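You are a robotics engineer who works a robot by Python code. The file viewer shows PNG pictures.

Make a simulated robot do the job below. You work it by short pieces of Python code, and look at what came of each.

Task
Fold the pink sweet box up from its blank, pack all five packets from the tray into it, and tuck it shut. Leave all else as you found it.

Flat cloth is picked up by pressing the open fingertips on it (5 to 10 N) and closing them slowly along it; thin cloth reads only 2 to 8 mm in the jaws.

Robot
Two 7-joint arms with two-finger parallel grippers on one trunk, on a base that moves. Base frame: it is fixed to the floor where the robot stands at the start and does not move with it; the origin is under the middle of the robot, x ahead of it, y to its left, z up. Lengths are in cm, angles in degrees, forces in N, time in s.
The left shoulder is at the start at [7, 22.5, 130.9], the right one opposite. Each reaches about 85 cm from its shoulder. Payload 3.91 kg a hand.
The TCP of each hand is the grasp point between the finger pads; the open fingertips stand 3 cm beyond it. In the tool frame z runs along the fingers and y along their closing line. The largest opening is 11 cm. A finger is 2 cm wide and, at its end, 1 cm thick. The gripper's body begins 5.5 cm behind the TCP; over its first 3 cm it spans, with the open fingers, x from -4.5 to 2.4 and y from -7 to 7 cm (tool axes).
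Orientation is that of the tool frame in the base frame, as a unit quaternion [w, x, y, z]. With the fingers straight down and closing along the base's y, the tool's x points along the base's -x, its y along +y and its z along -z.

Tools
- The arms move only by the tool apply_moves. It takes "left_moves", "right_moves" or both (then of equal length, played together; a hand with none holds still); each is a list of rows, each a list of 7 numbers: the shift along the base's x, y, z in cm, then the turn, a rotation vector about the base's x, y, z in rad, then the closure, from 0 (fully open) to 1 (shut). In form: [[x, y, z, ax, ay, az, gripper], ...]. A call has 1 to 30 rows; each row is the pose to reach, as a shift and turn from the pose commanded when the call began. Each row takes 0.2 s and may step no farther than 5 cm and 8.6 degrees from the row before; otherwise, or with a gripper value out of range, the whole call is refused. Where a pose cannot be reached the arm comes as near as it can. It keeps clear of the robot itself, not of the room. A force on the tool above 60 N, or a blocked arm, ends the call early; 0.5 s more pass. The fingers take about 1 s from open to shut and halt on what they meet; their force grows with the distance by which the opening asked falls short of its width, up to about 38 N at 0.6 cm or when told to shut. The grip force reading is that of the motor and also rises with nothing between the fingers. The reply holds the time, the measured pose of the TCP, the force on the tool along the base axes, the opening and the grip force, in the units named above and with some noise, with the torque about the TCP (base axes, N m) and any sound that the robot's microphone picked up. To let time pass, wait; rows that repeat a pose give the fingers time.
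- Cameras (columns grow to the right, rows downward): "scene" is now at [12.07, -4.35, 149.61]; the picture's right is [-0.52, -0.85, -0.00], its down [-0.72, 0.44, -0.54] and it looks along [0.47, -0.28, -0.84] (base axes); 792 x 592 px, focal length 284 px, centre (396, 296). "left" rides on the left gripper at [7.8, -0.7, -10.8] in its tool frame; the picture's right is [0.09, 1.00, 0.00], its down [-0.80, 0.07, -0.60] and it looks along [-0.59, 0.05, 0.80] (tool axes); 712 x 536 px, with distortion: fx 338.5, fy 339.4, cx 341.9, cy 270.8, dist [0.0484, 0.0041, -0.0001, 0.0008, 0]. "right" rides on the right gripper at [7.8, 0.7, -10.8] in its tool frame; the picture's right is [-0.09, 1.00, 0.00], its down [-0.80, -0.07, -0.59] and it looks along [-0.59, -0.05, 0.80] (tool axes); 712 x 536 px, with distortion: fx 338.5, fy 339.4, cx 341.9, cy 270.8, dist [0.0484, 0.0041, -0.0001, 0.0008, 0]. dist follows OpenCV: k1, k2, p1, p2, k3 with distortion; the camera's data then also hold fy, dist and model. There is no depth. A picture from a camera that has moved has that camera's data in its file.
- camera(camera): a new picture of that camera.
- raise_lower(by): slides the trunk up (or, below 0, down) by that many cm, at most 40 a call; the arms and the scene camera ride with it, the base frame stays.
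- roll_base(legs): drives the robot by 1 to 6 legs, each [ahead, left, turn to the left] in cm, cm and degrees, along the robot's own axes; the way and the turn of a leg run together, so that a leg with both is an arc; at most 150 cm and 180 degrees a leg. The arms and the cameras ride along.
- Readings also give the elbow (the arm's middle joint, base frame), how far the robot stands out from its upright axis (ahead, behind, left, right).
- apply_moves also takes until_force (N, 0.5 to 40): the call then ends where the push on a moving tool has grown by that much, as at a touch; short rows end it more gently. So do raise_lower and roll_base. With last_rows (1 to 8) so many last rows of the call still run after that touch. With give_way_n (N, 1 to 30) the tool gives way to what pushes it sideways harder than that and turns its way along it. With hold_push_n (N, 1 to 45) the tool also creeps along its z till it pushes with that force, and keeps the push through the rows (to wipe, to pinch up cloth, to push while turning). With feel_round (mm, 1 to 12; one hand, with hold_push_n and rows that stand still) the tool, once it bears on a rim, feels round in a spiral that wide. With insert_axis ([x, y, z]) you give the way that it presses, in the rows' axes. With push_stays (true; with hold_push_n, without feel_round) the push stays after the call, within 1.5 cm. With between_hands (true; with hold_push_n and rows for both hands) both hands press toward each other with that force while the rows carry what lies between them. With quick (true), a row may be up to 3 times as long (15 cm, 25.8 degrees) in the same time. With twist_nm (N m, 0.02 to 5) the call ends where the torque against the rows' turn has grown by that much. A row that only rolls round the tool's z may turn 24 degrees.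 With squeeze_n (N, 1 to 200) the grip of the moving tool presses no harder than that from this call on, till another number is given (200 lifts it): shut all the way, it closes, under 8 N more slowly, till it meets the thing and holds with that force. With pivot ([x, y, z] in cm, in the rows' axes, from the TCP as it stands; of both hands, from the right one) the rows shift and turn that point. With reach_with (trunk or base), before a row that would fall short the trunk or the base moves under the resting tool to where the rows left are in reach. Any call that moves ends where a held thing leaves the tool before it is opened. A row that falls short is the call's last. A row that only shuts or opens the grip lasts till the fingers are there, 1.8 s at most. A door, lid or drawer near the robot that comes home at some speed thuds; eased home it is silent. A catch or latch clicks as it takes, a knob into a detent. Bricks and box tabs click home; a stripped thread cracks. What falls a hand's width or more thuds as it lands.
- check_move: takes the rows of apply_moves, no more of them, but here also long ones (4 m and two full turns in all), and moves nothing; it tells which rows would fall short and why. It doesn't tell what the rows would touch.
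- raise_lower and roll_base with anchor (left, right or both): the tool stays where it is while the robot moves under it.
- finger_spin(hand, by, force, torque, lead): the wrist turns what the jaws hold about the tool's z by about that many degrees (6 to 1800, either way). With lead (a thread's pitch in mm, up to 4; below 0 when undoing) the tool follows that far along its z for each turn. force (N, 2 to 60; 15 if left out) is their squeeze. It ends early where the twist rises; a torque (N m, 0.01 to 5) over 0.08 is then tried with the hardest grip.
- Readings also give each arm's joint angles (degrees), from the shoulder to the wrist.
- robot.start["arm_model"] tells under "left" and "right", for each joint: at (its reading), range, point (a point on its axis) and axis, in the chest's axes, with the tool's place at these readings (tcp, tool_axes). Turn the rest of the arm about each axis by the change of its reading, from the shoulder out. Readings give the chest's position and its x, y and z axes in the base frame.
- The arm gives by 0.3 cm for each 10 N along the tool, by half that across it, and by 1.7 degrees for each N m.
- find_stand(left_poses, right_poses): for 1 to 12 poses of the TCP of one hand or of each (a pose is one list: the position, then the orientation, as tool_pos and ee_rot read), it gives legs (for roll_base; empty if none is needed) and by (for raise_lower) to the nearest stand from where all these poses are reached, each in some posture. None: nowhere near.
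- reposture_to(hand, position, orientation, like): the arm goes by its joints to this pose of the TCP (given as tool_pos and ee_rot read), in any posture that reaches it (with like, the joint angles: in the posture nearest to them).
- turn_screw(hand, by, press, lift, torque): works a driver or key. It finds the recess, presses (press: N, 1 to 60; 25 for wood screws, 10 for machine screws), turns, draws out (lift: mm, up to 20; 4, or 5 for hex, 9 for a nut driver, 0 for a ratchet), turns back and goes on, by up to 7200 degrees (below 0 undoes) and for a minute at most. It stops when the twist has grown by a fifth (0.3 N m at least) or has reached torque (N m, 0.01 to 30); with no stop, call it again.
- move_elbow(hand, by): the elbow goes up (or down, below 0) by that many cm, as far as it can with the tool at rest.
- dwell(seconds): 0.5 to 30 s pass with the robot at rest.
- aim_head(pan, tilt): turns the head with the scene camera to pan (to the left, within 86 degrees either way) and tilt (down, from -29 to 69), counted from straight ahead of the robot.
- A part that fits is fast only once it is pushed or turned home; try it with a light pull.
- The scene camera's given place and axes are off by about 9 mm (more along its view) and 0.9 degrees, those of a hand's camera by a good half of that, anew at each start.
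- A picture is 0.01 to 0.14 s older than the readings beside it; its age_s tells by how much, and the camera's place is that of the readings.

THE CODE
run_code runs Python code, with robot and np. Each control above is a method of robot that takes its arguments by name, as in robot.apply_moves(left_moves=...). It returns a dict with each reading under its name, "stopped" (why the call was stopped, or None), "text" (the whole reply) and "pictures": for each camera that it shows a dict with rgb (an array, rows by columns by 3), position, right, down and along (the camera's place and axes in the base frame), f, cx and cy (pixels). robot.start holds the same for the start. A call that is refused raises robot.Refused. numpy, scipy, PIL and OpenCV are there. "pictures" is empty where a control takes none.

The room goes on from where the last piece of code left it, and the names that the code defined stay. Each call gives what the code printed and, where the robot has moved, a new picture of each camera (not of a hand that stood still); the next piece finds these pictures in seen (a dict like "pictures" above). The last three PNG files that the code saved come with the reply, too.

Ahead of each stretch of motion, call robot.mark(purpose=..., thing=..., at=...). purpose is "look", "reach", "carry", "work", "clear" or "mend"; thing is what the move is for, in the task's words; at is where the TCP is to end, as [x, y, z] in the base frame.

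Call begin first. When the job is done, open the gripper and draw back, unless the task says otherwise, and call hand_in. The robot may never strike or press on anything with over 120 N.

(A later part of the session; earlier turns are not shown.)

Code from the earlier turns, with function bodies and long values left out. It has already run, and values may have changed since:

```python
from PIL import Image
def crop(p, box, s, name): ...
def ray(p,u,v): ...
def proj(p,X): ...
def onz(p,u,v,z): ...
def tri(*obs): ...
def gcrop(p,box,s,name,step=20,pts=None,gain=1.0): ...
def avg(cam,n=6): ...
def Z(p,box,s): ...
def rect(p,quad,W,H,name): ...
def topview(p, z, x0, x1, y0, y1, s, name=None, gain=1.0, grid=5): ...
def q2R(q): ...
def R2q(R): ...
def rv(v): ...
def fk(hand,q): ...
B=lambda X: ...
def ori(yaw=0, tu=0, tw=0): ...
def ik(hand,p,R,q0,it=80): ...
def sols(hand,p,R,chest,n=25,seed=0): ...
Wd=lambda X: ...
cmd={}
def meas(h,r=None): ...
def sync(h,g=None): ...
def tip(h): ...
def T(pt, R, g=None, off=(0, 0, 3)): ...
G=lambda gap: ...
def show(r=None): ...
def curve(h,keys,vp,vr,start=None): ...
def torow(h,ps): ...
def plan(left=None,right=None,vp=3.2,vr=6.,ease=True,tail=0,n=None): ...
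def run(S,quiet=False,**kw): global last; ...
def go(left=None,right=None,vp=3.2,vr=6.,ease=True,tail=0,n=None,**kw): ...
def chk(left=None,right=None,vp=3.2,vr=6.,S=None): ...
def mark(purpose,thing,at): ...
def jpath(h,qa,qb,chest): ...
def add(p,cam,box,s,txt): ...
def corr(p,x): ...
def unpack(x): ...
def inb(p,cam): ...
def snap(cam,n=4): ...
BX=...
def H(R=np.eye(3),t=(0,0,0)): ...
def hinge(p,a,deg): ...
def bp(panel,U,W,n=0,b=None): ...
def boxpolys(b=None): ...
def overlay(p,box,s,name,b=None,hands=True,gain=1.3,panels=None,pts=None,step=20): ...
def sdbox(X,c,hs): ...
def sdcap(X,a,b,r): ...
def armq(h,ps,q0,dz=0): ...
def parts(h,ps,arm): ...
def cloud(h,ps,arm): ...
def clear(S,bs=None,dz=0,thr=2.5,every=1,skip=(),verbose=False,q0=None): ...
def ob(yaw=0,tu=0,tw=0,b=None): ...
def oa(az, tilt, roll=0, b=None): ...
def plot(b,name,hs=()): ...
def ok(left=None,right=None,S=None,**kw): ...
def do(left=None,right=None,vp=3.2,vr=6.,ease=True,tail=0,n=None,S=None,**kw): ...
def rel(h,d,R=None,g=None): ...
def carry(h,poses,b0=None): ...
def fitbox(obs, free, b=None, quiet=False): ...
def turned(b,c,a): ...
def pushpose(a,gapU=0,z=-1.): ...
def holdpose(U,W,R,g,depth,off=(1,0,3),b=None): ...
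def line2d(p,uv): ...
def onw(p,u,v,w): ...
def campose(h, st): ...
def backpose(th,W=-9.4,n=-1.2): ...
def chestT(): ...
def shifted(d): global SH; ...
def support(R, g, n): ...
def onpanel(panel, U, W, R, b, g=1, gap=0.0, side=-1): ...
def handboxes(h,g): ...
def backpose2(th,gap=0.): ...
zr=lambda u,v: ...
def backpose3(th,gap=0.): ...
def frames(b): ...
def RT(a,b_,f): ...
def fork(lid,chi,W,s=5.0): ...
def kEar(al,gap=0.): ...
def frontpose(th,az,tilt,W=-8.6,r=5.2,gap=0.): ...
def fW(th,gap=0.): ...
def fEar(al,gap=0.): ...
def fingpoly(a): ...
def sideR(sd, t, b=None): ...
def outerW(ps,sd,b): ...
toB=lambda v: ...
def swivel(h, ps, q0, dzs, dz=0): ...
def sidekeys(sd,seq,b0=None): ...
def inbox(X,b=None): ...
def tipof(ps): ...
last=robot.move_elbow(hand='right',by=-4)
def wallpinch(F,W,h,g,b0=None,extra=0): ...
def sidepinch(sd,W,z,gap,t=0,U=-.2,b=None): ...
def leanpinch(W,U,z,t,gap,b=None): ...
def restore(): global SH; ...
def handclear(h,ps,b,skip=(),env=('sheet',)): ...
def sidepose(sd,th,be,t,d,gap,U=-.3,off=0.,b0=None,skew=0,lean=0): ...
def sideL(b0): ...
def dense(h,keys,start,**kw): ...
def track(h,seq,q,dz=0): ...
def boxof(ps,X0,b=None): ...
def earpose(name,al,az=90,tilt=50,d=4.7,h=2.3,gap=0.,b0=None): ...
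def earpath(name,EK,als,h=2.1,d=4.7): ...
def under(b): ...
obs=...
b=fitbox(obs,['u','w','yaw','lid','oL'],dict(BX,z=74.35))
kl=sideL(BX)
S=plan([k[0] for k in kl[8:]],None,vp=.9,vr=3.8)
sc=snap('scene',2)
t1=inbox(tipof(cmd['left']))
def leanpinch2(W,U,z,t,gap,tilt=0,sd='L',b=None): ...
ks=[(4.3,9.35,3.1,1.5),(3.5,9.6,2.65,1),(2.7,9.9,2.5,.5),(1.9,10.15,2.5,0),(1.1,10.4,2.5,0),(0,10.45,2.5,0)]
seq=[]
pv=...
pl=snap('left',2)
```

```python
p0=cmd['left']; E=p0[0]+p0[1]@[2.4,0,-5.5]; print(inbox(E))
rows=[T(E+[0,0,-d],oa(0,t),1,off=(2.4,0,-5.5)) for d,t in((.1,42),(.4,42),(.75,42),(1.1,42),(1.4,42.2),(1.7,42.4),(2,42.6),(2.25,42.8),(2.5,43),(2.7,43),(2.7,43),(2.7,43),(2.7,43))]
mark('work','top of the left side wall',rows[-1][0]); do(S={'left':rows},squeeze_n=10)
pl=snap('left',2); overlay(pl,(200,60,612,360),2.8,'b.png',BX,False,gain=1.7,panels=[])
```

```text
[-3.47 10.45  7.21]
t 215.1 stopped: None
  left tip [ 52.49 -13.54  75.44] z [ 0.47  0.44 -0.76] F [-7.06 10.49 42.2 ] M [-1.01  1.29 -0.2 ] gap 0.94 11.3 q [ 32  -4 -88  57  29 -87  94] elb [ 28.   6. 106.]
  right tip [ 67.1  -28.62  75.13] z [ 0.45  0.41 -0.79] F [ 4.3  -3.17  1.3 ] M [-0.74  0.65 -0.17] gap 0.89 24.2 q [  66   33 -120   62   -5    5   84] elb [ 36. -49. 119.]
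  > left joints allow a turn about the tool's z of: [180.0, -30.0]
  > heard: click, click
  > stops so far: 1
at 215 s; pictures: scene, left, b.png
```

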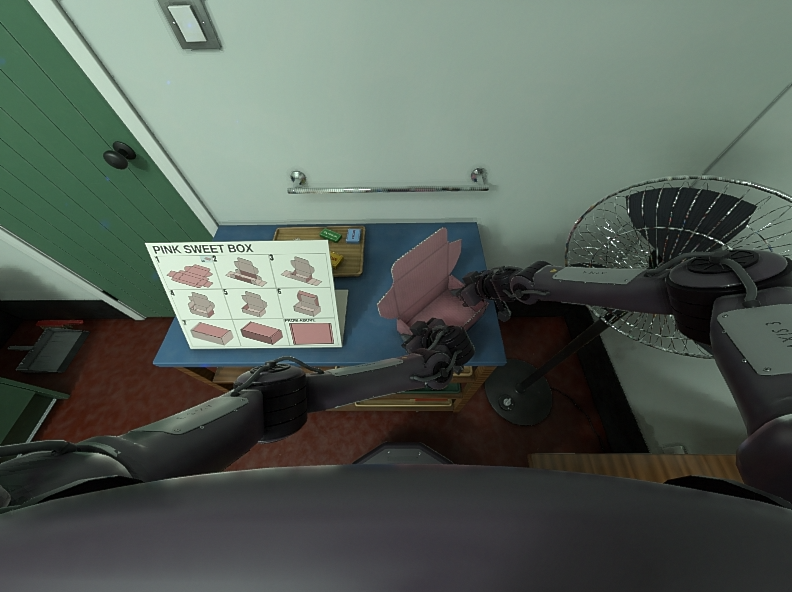

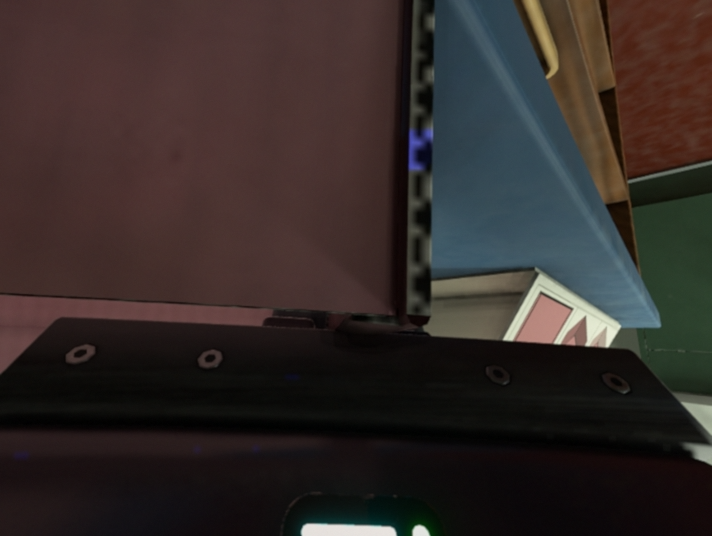

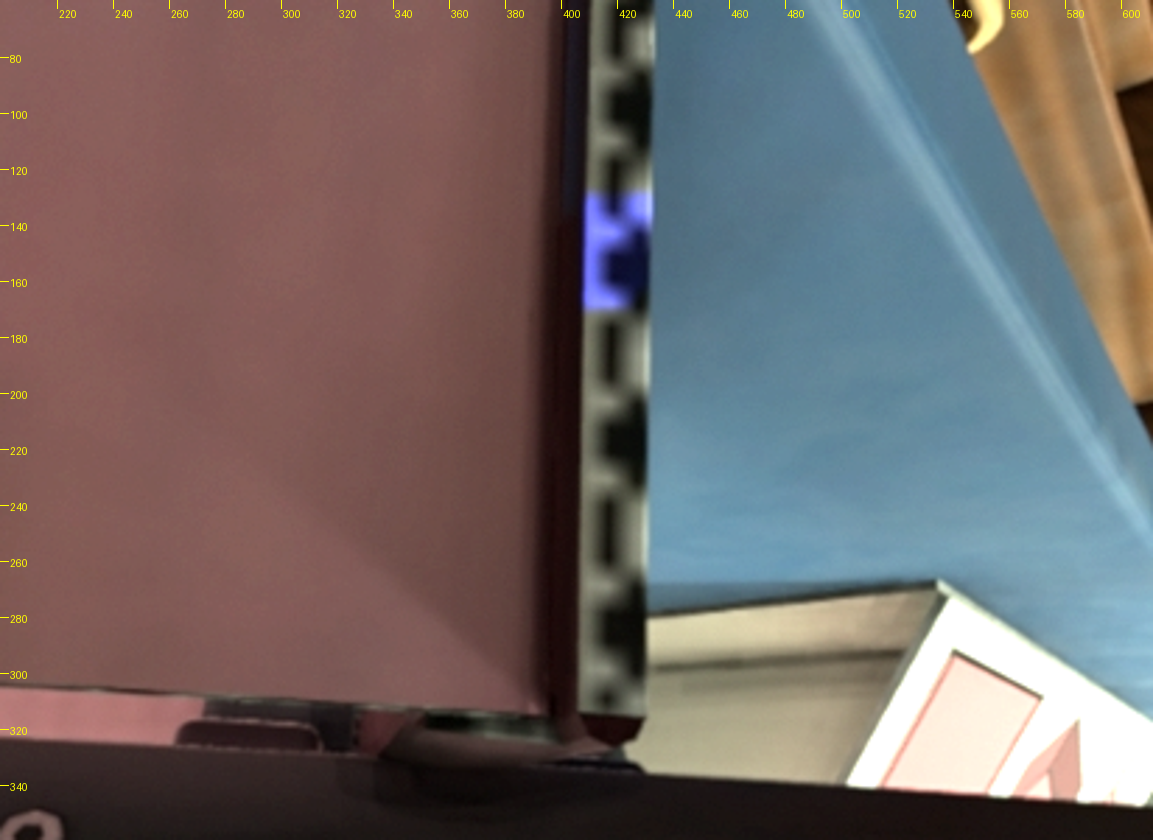

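```python
BX.update(sL=88,iL=92,oL=90)
pics={k:v for k,v in globals().items() if isinstance(v,dict) and 'rgb' in v and 'position' in v}
for k,p in pics.items(): print(k,p['rgb'].shape,np.round(p['position'],1),np.round(p['along'],2))
sc=snap('scene',6); gcrop(sc,(260,210,380,290),10,'a.png',step=10,gain=1.5)
print(last['text'])
```

```text
S0 (592, 792, 3) [ 12.1  -4.4 149.6] [ 0.47 -0.28 -0.84]
L0 (536, 712, 3) [ 36.5  -1.2 107.2] [ 0.59  0.05 -0.8 ]
R1 (536, 712, 3) [ 23.5 -17.2 105.2] [ 0.59 -0.04 -0.81]
R2 (536, 712, 3) [ 25.8 -23.2  95.1] [ 0.85 -0.05 -0.52]
S3 (592, 792, 3) [ 19.6 -27.2 149.5] [ 0.52 -0.14 -0.84]
R3 (536, 712, 3) [ 25.6 -52.7  95. ] [ 0.81 -0.28 -0.52]
L3 (536, 712, 3) [ 42.  -34.4 107.1] [ 0.58 -0.11 -0.81]
s3 (592, 792, 3) [ 26.8 -21.  147.7] [ 0.54  0.02 -0.84]
s2 (592, 792, 3) [ 13.3  -1.1 147.7] [ 0.53 -0.13 -0.84]
sc (592, 792, 3) [ 19.4 -12.4 147.6] [ 0.54  0.02 -0.84]
lc (536, 712, 3) [ 51.2 -13.7  85. ] [ 0.51 -0.63 -0.58]
pl (536, 712, 3) [ 42.7 -23.4  80.9] [ 0.68  0.7  -0.22]
rc (536, 712, 3) [ 27.3 -34.6  81.3] [ 0.85  0.52 -0.08]
S4 (592, 792, 3) [ 21.  -28.2 147.2] [ 0.19 -0.46 -0.87]
S5 (592, 792, 3) [ 22.1 -13.  148. ] [ 0.22  0.53 -0.82]
pc (536, 712, 3) [ 36.4 -33.1  87.4] [ 0.3  -0.51 -0.81]
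rc1 (536, 712, 3) [ 25.4 -39.5  82.1] [ 0.9   0.38 -0.2 ]
pr (536, 712, 3) [ 40.8 -17.9  81.8] [ 0.53 -0.81 -0.25]
clock: 215.1
left_tool_pos: [45.24, -27.97, 77.73]
left_ee_rot: [0.335, -0.224, 0.911, 0.082]
left_contact_force: [-4.0, 12.0, 42.2]
left_mean force: [-3.94, 12.45, 41.19]
left_wrist_torque: [-0.63, 1.51, -0.2]
left_finger_gap: 0.94
left_grasp_force: 11.3
left_joint angles: [31.7, -4.0, -87.7, 57.3, 29.2, -87.2, 94.4]
left_elbow: [28.62, -1.75, 105.52]
right_tool_pos: [55.38, -46.34, 77.51]
right_ee_rot: [0.314, -0.224, 0.92, 0.074]
right_contact_force: [3.3, -4.2, 1.3]
right_mean force: [2.74, -4.43, 1.85]
right_wrist_torque: [-0.54, 0.82, -0.17]
right_finger_gap: 0.89
right_grasp_force: 24.2
right_joint angles: [66.4, 32.7, -120.5, 61.5, -5.4, 5.3, 84.2]
right_elbow: [21.56, -57.31, 119.35]
left joints allow a turn about the tool's z of: [180.0, -30.0]
trunk travel left (down, up): [-80.3, 13.7]
robot x, y, heading: [2.44, -13.44, -15.6]
stands out: [63.1, 26.5, 28.4, 44.9]
chest position: [2.22, -13.02, 130.82]
chest axes: [[0.9637, -0.2671, 0.0001], [0.2671, 0.9637, -0.0003], [-0.0001, 0.0003, 1.0]]
head pan, tilt: [-0.1, 57.1]
heard: click, click
stops so far: 1
at 215 s; pictures: a.png
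```

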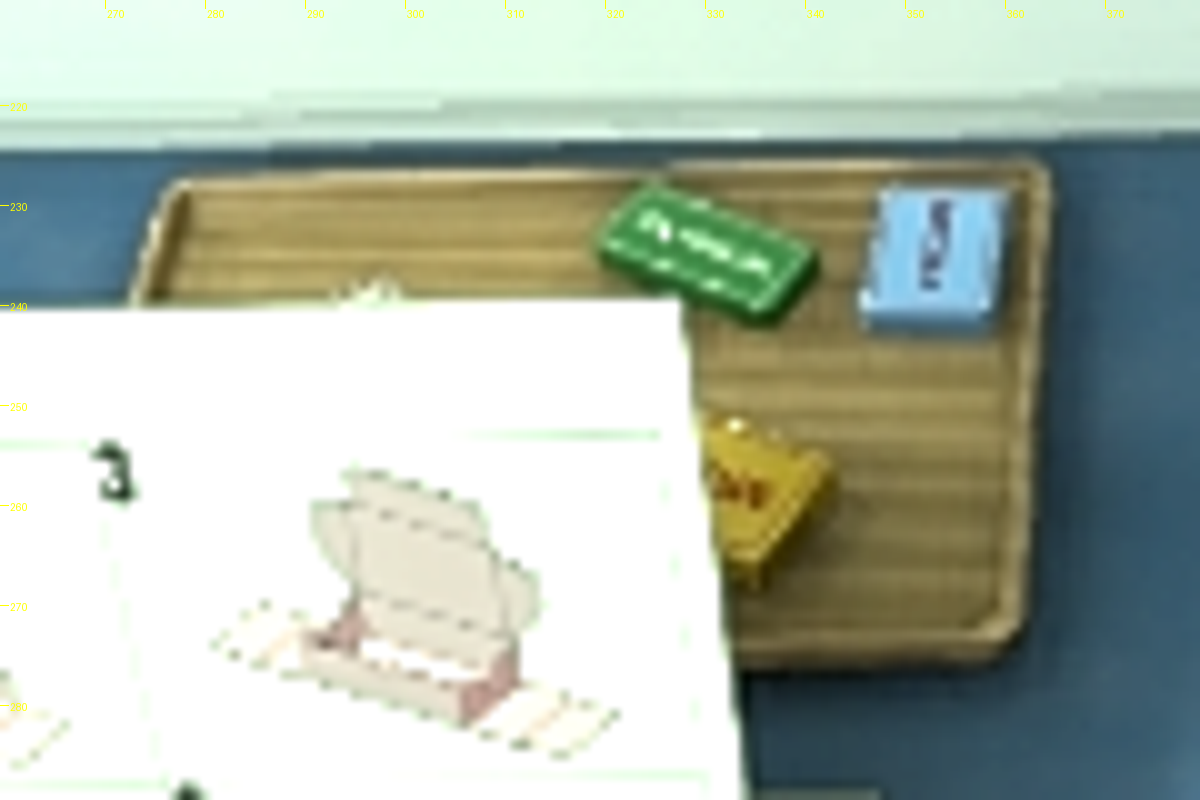

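```python
ims=[]
for nm,cam,cal in(('S0','scene',1),('S3','scene',1),('s3','scene',0),('L3','left',1),('R1','right',1),('L0','left',1)):
    p=inb(pics[nm],cam) if cal else pics[nm]; print(nm,p['position'].round(1))
    ims.append(topview(p,76.5,70,100,-3,35,12,gain=1.3))
Wd_,Hh=ims[0].size
I=Image.new('RGB',(Wd_*3,Hh*2))
for i,im in enumerate(ims): I.paste(im,((i%3)*Wd_,(i//3)*Hh))
I.save('a.png')
Image.fromarray(pics['R3']['rgb']).save('b.png'); Image.fromarray(pics['L3']['rgb']).save('c.png')
```

```text
S0 [ 13.4  -1.2 147.8]
S3 [ 26.8 -21.  147.7]
s3 [ 26.8 -21.  147.7]
L3 [ 50.4 -21.9 106.6]
R1 [ 27.4  -9.6 105.8]
L0 [ 36.2   8.8 106.6]
at 215 s; pictures: a.png, b.png, c.png
```

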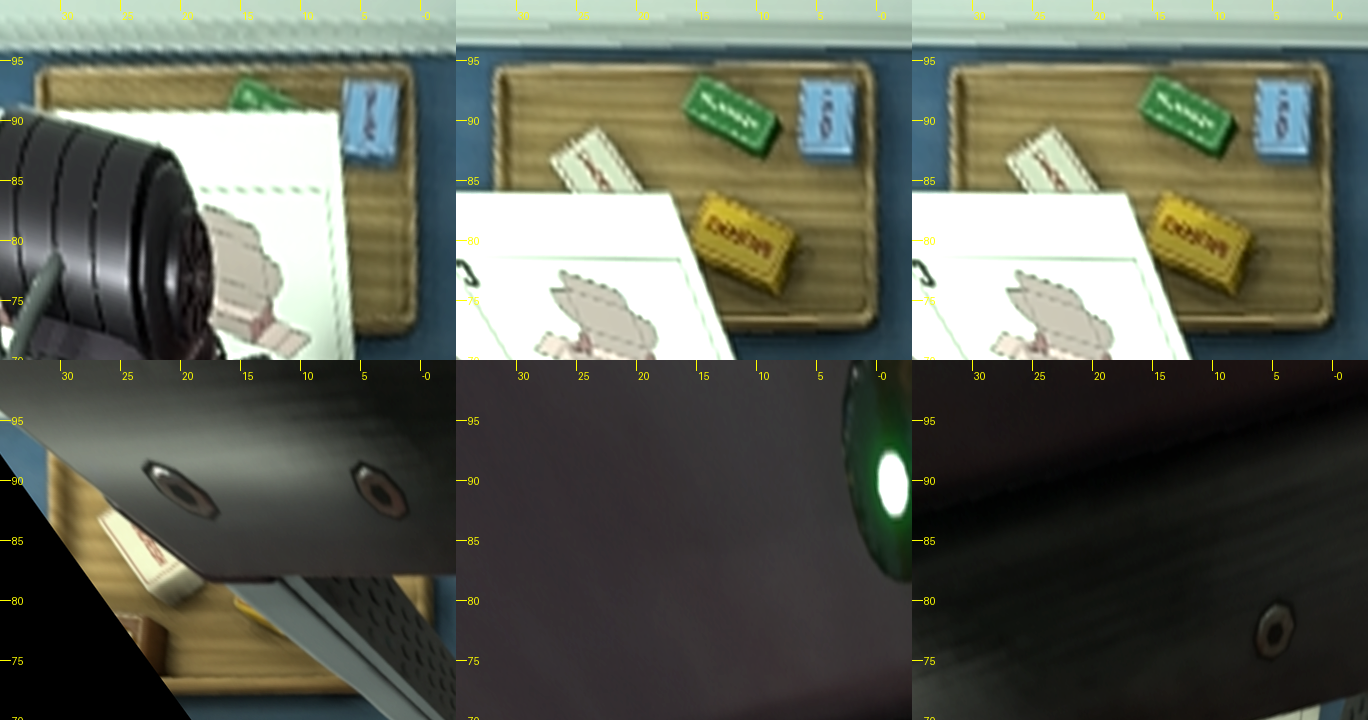

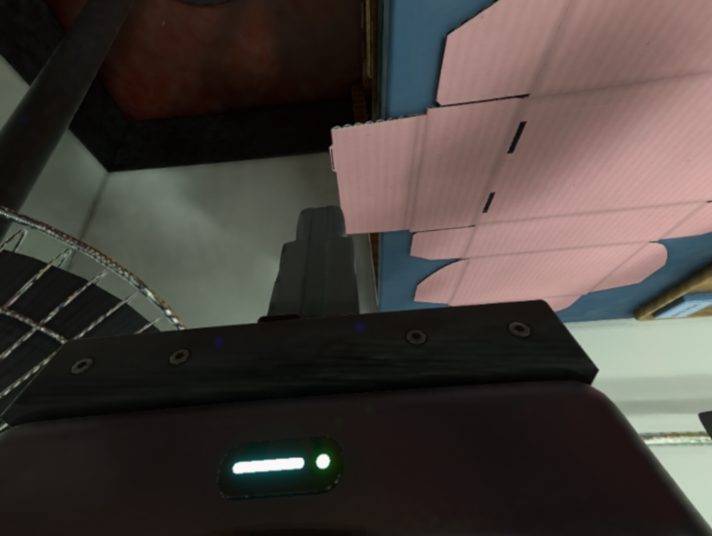

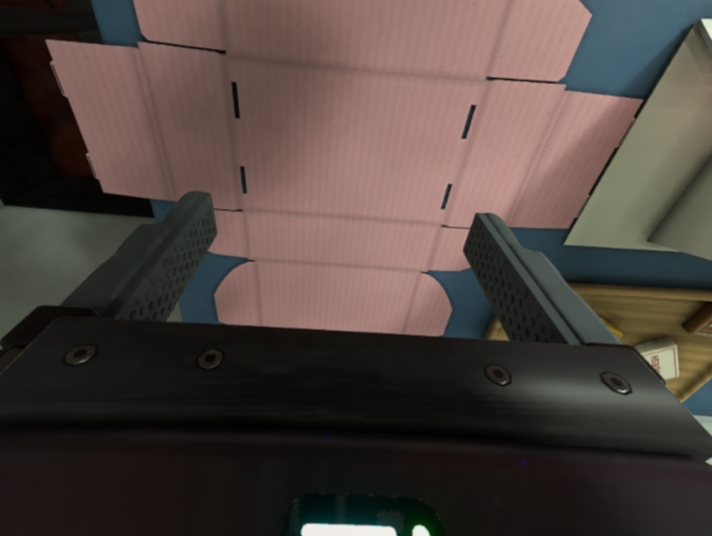

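```python
CM0={h:list(cmd[h]) for h in cmd}; BX0=dict(BX)
def tuckpose(th,W,gap,r=3.3,b0=None):
    b=dict(b0 or BX,tuck=th); M=frames(b)['tuck']; z=-M[:3,1]; x=-M[:3,0]; R=np.c_[x,np.cross(z,x),z]
    return T((M@[26+r,W,.05,1])[:3],R,G(gap)),b
pmL,RmL=meas('left')
rel1=[(CM0['left'][0]*(1-a)+pmL*a+[0,0,z],RT(CM0['left'][1],oa(0,41),a),g) for a,z,g in((.5,0,1),(1,0,G(2)),(1,.2,G(3)),(1,.5,G(3)))]
pre=tuckpose(0,13.2,4)[0]; pin=tuckpose(0,6.6,4)[0]
R1_=oa(0,41)
lk=[T(bp('base',.5,10.45,7.2),R1_,G(3)),T(bp('base',-.5,14,13),RT(R1_,pre[1],.3),G(4)),T(bp('base',4,17,20.5),RT(R1_,pre[1],.75),G(4)),pre]
tr=dense('left',lk,rel1[-1],vp=2.8,vr=6.5)
S={'left':rel1+tr}
q=clear(S,thr=2.5,skip=('bench','oL','iL','sL','eKL','eFL')); print(len(S['left']),ok(S=S))
tk=[tuckpose(th,6.6,0) for th in np.arange(0,113,8)]
q=clear({'left':[k[0] for k in tk]},[k[1] for k in tk],q0=q,thr=2.5,skip=('tuck',))
```

```text
left margin (-135, 'j3', 23) q end [ 101.    1. -147.  118.  -24.  -89.  172.]
     F {'body': (1.4, 0), 'wrist': (1.9, 0)}
     base {'tip': (-0.0, 0)}
CHECK 24 left hand would fall short: row 17, 18, 19, 20, 21, 22, 23, 24 (row 17: joint 3, 7 at its end (1 is at the shoulder); short by 1.5 cm and 8.0 degrees; another posture of the arm reaches the last pose; with reach_with the robot looks for a place from which the rows are in reach)
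24 False
left margin (-147, 'j3', 13) q end [  76.   -8. -147.   90.  -84. -115.  127.]
     dL {'body': (-0.1, 13), 'carr': (1.4, 14)}
     sheet {'cam': (3.9, 12)}
at 215 s; pictures: scene
```

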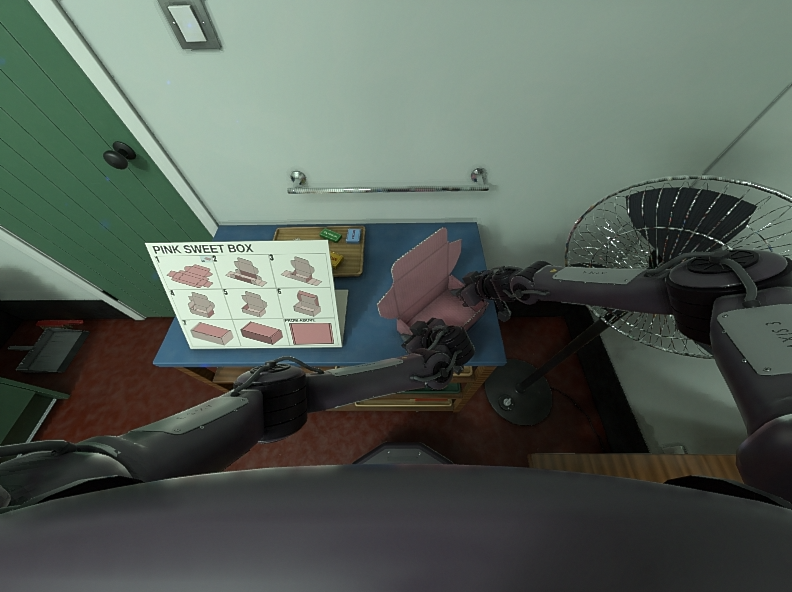

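```python
q=np.array(last['left_joint angles'])
for i,ps in enumerate(S['left']):
    q,e,pts,ax=armq('left',ps,q)
    if i%2==0: print(i,q.round(),round(e,1),'elb',pts[3].round(),'wr',pts[5].round(),ps[1][:,2].round(2),ps[1][:,0].round(2))
print(pre[1].round(2), oa(-90,90).round(2))
for q0 in([10,40,-60,100,0,0,40],[0,30,-30,100,0,30,20],[20,60,-80,110,-20,30,40]):
    q,e,pts,ax=armq('left',pin,q0); print(q.round(),round(e,2),pts[3].round(),pts[5].round())
```

```text
0 [ 32.  -6. -89.  53.  29. -86.  96.] 0.0 elb [ 28.   6. 106.] wr [ 42. -23.  91.] [ 0.49  0.46 -0.74] [-0.54 -0.51 -0.67]
2 [ 32.  -5. -88.  56.  29. -87.  95.] 0.0 elb [ 28.   6. 106.] wr [ 42. -23.  92.] [ 0.48  0.45 -0.75] [-0.55 -0.52 -0.66]
4 [ 33.  -4. -89.  60.  30. -92.  94.] 0.0 elb [ 29.   6. 106.] wr [ 41. -24.  94.] [ 0.48  0.45 -0.75] [-0.55 -0.52 -0.66]
6 [ 36.  -4. -92.  67.  32. -99.  94.] 0.0 elb [ 30.   7. 107.] wr [ 40. -25.  98.] [ 0.48  0.45 -0.75] [-0.55 -0.52 -0.66]
8 [  41.    2. -101.   79.   34. -101.   96.] 0.0 elb [ 32.  10. 108.] wr [ 36. -24.  99.] [ 0.58  0.38 -0.72] [-0.55 -0.47 -0.69]
10 [  51.    8. -115.   93.   36. -100.  102.] 0.0 elb [ 35.  13. 111.] wr [ 32. -20. 100.] [ 0.71  0.24 -0.66] [-0.55 -0.39 -0.74]
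12 [  65.    9. -132.  104.   38.  -96.  111.] 0.0 elb [ 39.  14. 117.] wr [ 29. -15. 101.] [ 0.83  0.07 -0.56] [-0.51 -0.31 -0.8 ]
14 [  83.    6. -147.  114.   21.  -91.  140.] 0.0 elb [ 42.  13. 126.] wr [ 28.  -9. 101.] [ 0.89 -0.12 -0.44] [-0.46 -0.24 -0.86]
16 [  91.    3. -147.  120.  -14.  -92.  172.] 2.3 elb [ 42.  11. 130.] wr [ 28.  -5. 102.] [ 0.9  -0.3  -0.32] [-0.38 -0.19 -0.9 ]
18 [  94.    3. -147.  123.  -19.  -94.  172.] 5.9 elb [ 42.  11. 132.] wr [ 28.  -5. 103.] [ 0.86 -0.46 -0.2 ] [-0.31 -0.15 -0.94]
20 [  97.    2. -147.  122.  -22.  -93.  172.] 9.1 elb [ 42.  11. 133.] wr [ 29.  -4. 104.] [ 0.8  -0.59 -0.11] [-0.23 -0.14 -0.96]
22 [ 100.    1. -147.  120.  -24.  -91.  172.] 12.1 elb [ 42.  10. 135.] wr [ 32.  -5. 104.] [ 0.73 -0.69 -0.03] [-0.17 -0.13 -0.98]
[[-0.14  0.71  0.69]
 [-0.13  0.67 -0.73]
 [-0.98 -0.19 -0.  ]] [[-0.    0.73  0.69]
 [ 0.    0.69 -0.73]
 [-1.    0.   -0.  ]]
[ 13.  37. -52.  96.   7.  12.  45.] 0.0 [ 19.  27. 107.] [45.  4. 97.]
[  2.  27. -34.  96. -10.  12.  33.] 0.0 [ 15.  23. 104.] [45.  4. 97.]
[ 19.  40. -62.  95.  15.  12.  50.] 0.0 [ 21.  29. 108.] [45.  4. 97.]
at 215 s; pictures: none, as the robot has not moved
```

```python
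Ra=sideR('L',22)[0]@rv([0,-np.radians(22),0]); Rb2=oa(-88,52,-55)
lk=[T(bp('base',2.5,10.45,6.0),RT(R1_,Ra,.25),G(3.4)),T(bp('base',1.5,12,10),Ra,G(4)),T(bp('base',3,16,17),Rb2,G(4)),T(bp('base',7.5,16,22),RT(Rb2,pre[1],.75),G(4)),pre]
tr=dense('left',lk,rel1[-1],vp=2.8,vr=7)
S={'left':rel1+tr}
q=clear(S,thr=2.5,skip=('bench','eKL','eFL')); print(len(S['left']),ok(S=S))
tk=[tuckpose(th,7.2,0) for th in np.arange(0,113,8)]
q=clear({'left':[k[0] for k in tk]},[k[1] for k in tk],q0=q,thr=2.5,skip=('tuck',))
```

```text
left margin (15, 'j3', 33) q end [  56.   49. -120.  100.   52.    4.   71.]
     F {'body': (1.4, 0), 'wrist': (1.9, 0)}
     base {'tip': (-0.0, 0)}
     iL {'tip': (-0.2, 0), 'fing': (-0.2, 0), 'carr': (-0.3, 0), 'body': (-0.9, 0), 'knob': (1.9, 0), 'wrist': (2.0, 0)}
     oL {'tip': (-0.4, 0), 'fing': (-0.6, 0), 'carr': (-0.7, 0), 'body': (-0.9, 0), 'knob': (2.0, 0), 'wrist': (1.9, 0)}
     sL {'fing': (-0.5, 0), 'carr': (-0.6, 0), 'body': (-0.9, 0), 'knob': (1.8, 0), 'wrist': (2.0, 0)}
45 True
left margin (10, 'j3', 14) q end [  62.   27. -137.   85.   65.  -10.  -32.]
     dL {'body': (0.5, 13), 'carr': (1.4, 14)}
at 215 s; pictures: scene
```

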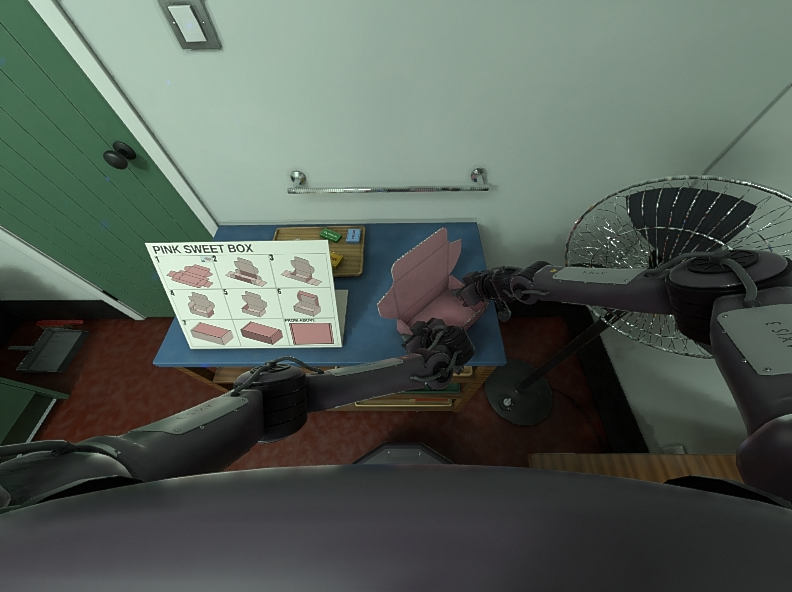

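```python
Rb2=oa(-88,52,55); pin=tuckpose(0,7.4,4)[0]
lk=[T(bp('base',2.5,10.45,6.0),RT(R1_,Ra,.25),G(3.4)),T(bp('base',1.5,12,10),Ra,G(4)),T(bp('base',3,16,17),Rb2,G(4)),T(bp('base',7.5,16,22),RT(Rb2,pre[1],.75),G(4)),pre]
tr=dense('left',lk,rel1[-1],vp=2.8,vr=7)
q=clear({'left':tr},thr=2.5,skip=('bench','eKL','eFL')); S={'left':rel1+tr}; print(len(S['left']),ok(S=S))
tk=[tuckpose(th,7.4,0) for th in np.arange(0,113,8)]
q=clear({'left':[k[0] for k in tk]},[k[1] for k in tk],q0=q,thr=2.5,skip=('tuck',))
```

```text
left margin (21, 'j2', 0) q end [ -3.  41. -37. 104.  -0.  16.  40.]
     iL {'carr': (2.3, 0), 'body': (1.9, 0)}
     oL {'tip': (0.9, 0), 'fing': (1.0, 0), 'carr': (2.3, 0), 'body': (2.0, 0)}
     sL {'carr': (2.2, 0), 'body': (1.9, 0)}
27 True
left margin (46, 'j4', 6) q end [ 18.  37. -69.  92.  21.  13. -64.]
     dL {'body': (0.7, 12), 'carr': (1.4, 14)}
at 215 s; pictures: scene
```

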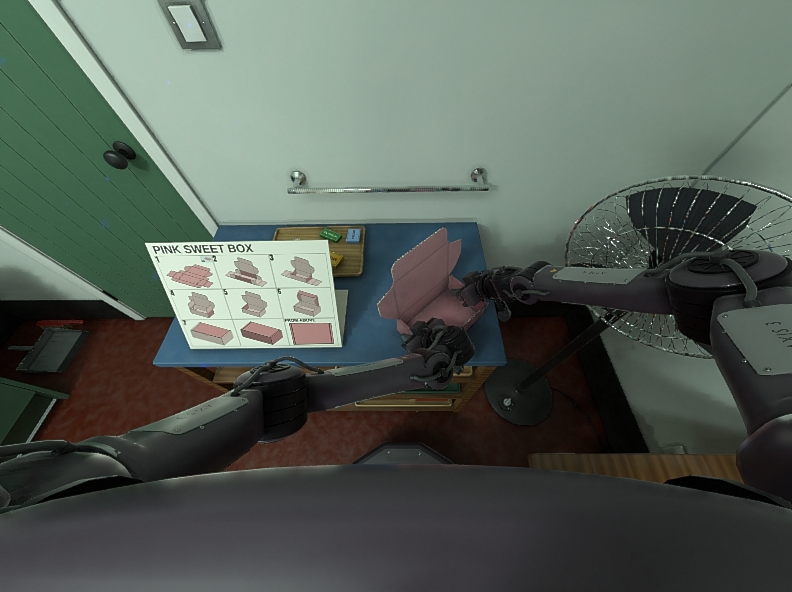

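```python
mark('clear','left side wall of the box',rel1[-1][0]); run({'left':rel1},quiet=True)
mark('reach','tuck flap of the lid',pre[0]); run({'left':tr})
sc=snap('scene',3); overlay(sc,(350,210,510,380),6.5,'c.png',BX,False)
pl=snap('left',2); overlay(pl,(100,0,612,360),2.3,'b.png',BX,False,gain=1.4)
```

```text
t 222.1 stopped: None
  left tip [55.37 -6.84 96.82] z [ 0.68 -0.73  0.  ] F [-0.42  0.4  -0.1 ] M [ 0.01 -0.02 -0.01] gap 4.08 0.0 q [ -2  44 -40 105   3  17  42] elb [ 13.  30. 109.]
  right tip [ 67.1  -28.37  75.32] z [ 0.45  0.43 -0.78] F [-0.36 -2.07  6.  ] M [-0.43  0.43  0.15] gap 0.89 24.2 q [  67   33 -121   63   -5    6   84] elb [ 36. -49. 120.]
  > left joints allow a turn about the tool's z of: [230.0, -160.0]
  > stops so far: 1
at 222 s; pictures: scene, left, c.png, b.png
```

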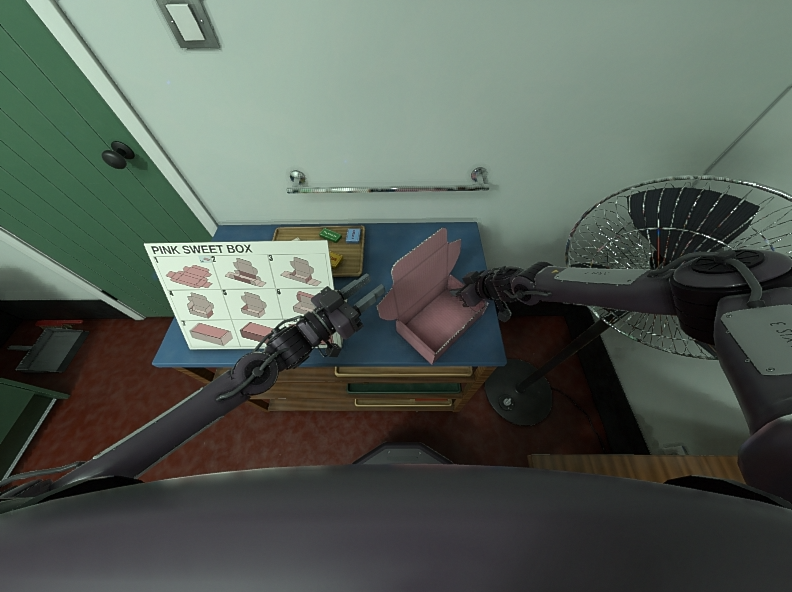

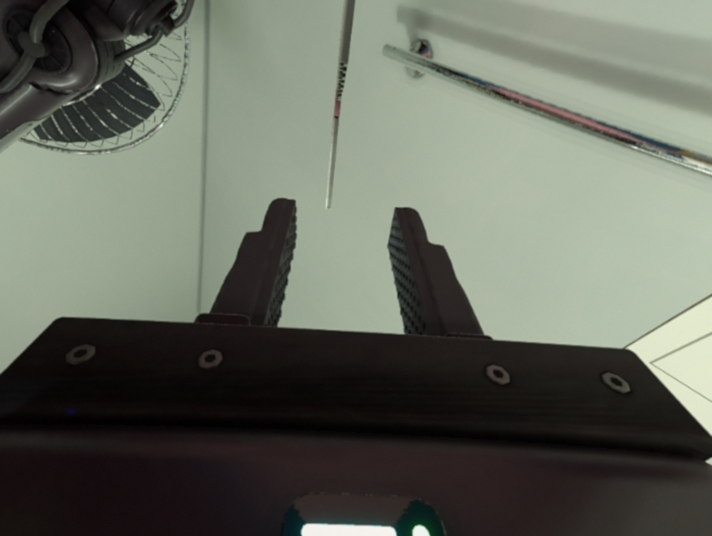

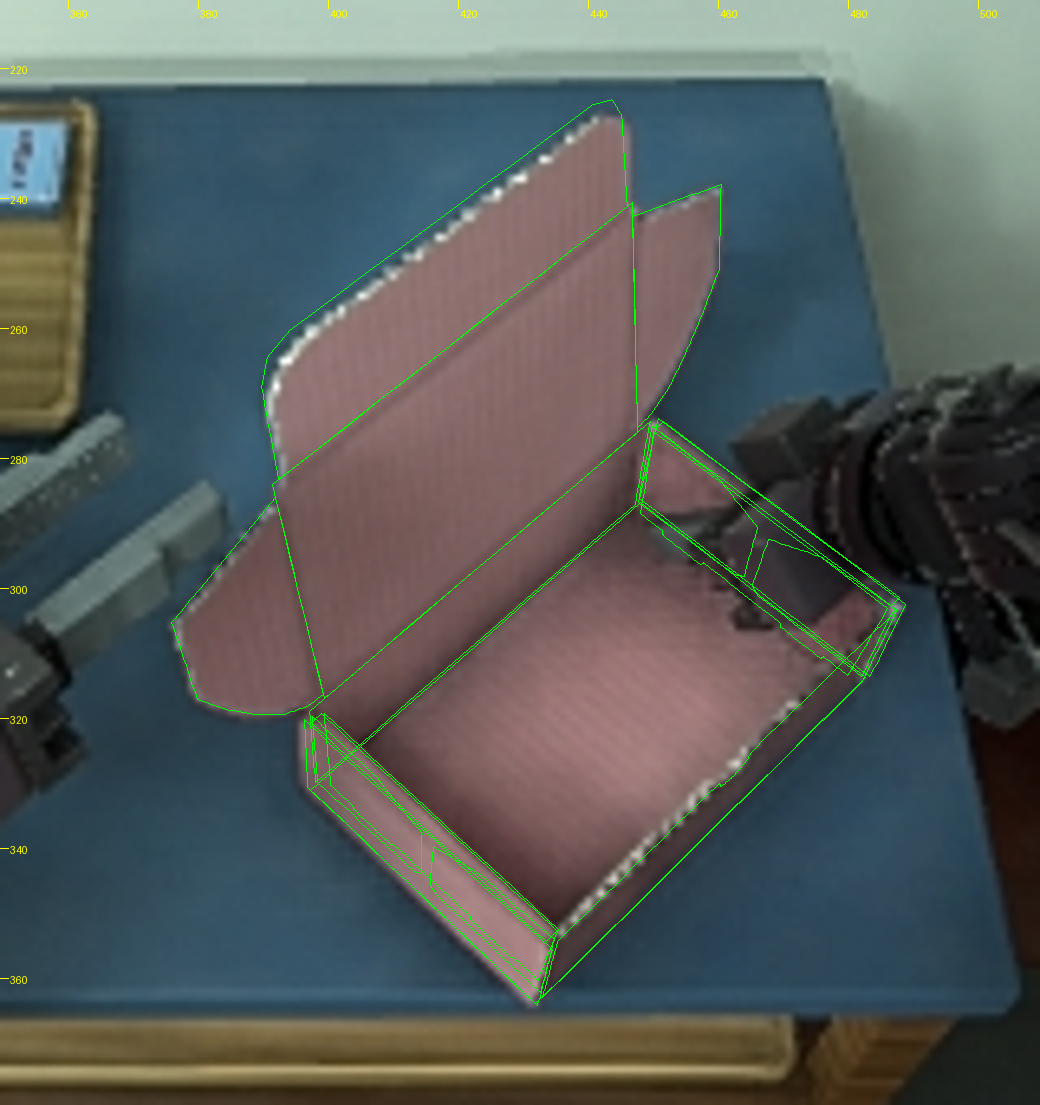

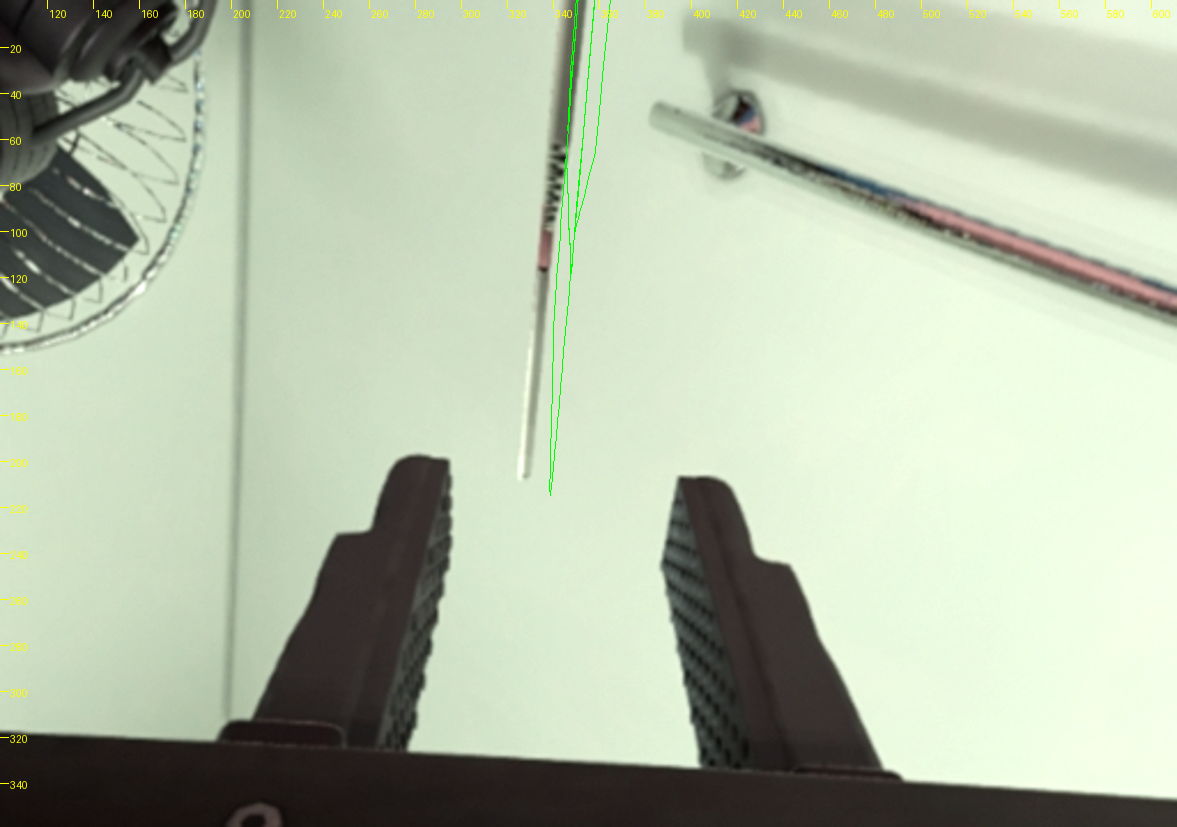

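```python
for pn,U,W in(('lid',26,9.7),('dL',25.3,9.7),('dL',23.4,15.2),('tuck',31.9,7.6),('tuck',30.5,9.2),('lid',26,-9.7)): print(pn,U,W,proj(pl,bp(pn,U,W,.07)).round(1),proj(sc,bp(pn,U,W,.07)).round(1))
gcrop(pl,(300,0,380,220),5.2,'b.png',step=10,gain=1.0)
gcrop(sc,(365,215,475,325),10,'c.png',step=10,gain=1.5)
```

```text
lid 26 9.7 [[346.3 118.4]] [[391.6 284.2]]
dL 25.3 9.7 [[347.7 101.5]] [[392.1 286.2]]
dL 23.4 15.2 [[355.8  67.4]] [[376.1 305.3]]
tuck 31.9 7.6 [[337.4 212.5]] [[394.2 260.5]]
tuck 30.5 9.2 [[338.9 203.2]] [[389.9 269.1]]
lid 26 -9.7 [[344.9  65.4]] [[447.  240.8]]
at 222 s; pictures: b.png, c.png
```

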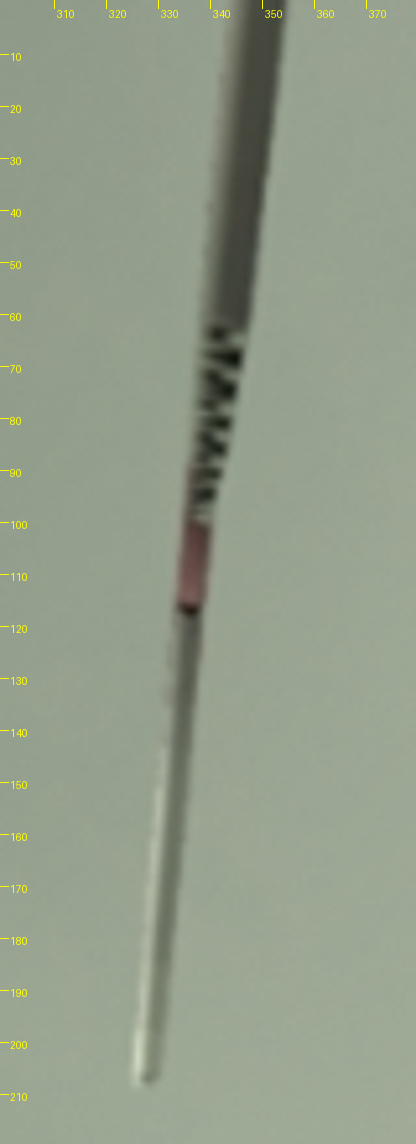

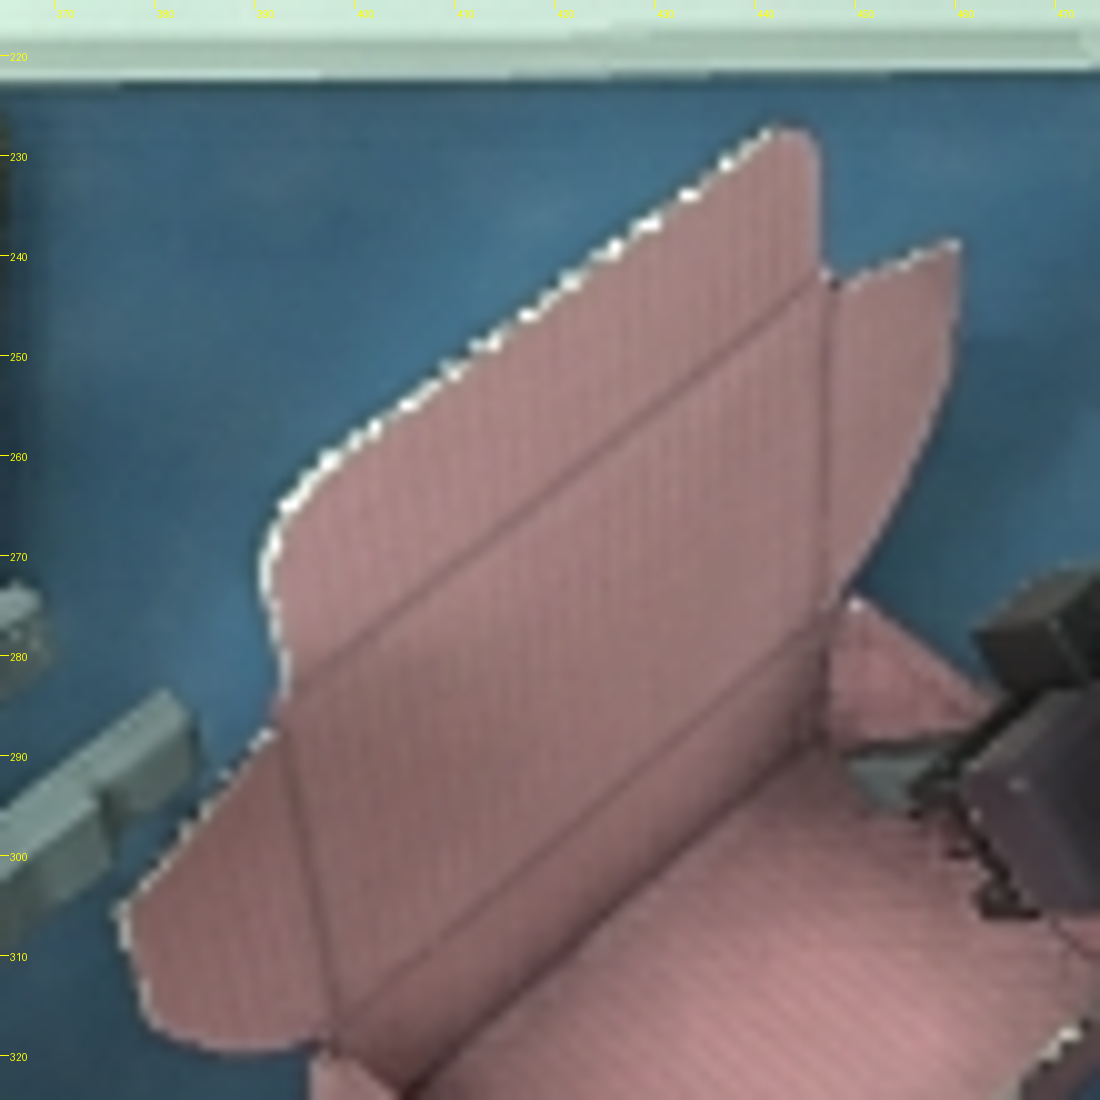

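```python
BX.update(lid=-7.3)
pin=tuckpose(0,7.4,3.2)[0]
mark('reach','tuck flap of the lid',pin[0]); do([pin],None,vp=2)
tk=[tuckpose(th,7.4,0) for th in np.r_[3,9,np.arange(16,101,7.5),104,108,110]]
cl=[tuckpose(0,7.4,0)[0]]
mark('work','tuck flap of the lid',tk[-1][0][0]); do(S={'left':cl+[k[0] for k in tk]},squeeze_n=22)
sc=snap('scene',3); overlay(sc,(350,210,510,380),6.5,'c.png',tk[-1][1],False)
pl=snap('left',2); overlay(pl,(100,0,612,360),2.3,'b.png',tk[-1][1],False,gain=1.4)
```

```text
t 223.4 stopped: None
  left tip [ 58.79 -11.35  96.82] z [ 0.69 -0.73 -0.  ] F [-0.05 -0.95  0.9 ] M [-0.01  0.03 -0.01] gap 3.44 0.0 q [  5  36 -43  99   1  13  38] elb [ 17.  27. 106.]
  right tip [ 67.11 -28.36  75.33] z [ 0.45  0.43 -0.78] F [-0.2  -2.65  5.5 ] M [-0.48  0.48  0.14] gap 0.89 24.1 q [  67   33 -120   63   -5    6   84] elb [ 36. -50. 119.]
  > left joints allow a turn about the tool's z of: [240.0, -170.0]
  > stops so far: 1
t 229.9 stopped: None
  left tip [ 55.95 -14.09  93.04] z [ 0.68 -0.73 -0.01] F [-1.79 -1.02 -0.3 ] M [ 0.04  0.32 -0.1 ] gap 0.2 19.8 q [ 18  39 -71  94  23  13 -64] elb [ 21.  28. 107.]
  right tip [ 67.18 -28.2   75.41] z [ 0.46  0.42 -0.78] F [0.77 0.21 7.5 ] M [-0.42  0.43 -0.17] gap 0.89 24.1 q [  66   34 -120   63   -4    5   84] elb [ 36. -50. 119.]
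  > left joints allow a turn about the tool's z of: [140.0, -280.0]
  > stops so far: 1
at 230 s; pictures: scene, left, c.png, b.png
```

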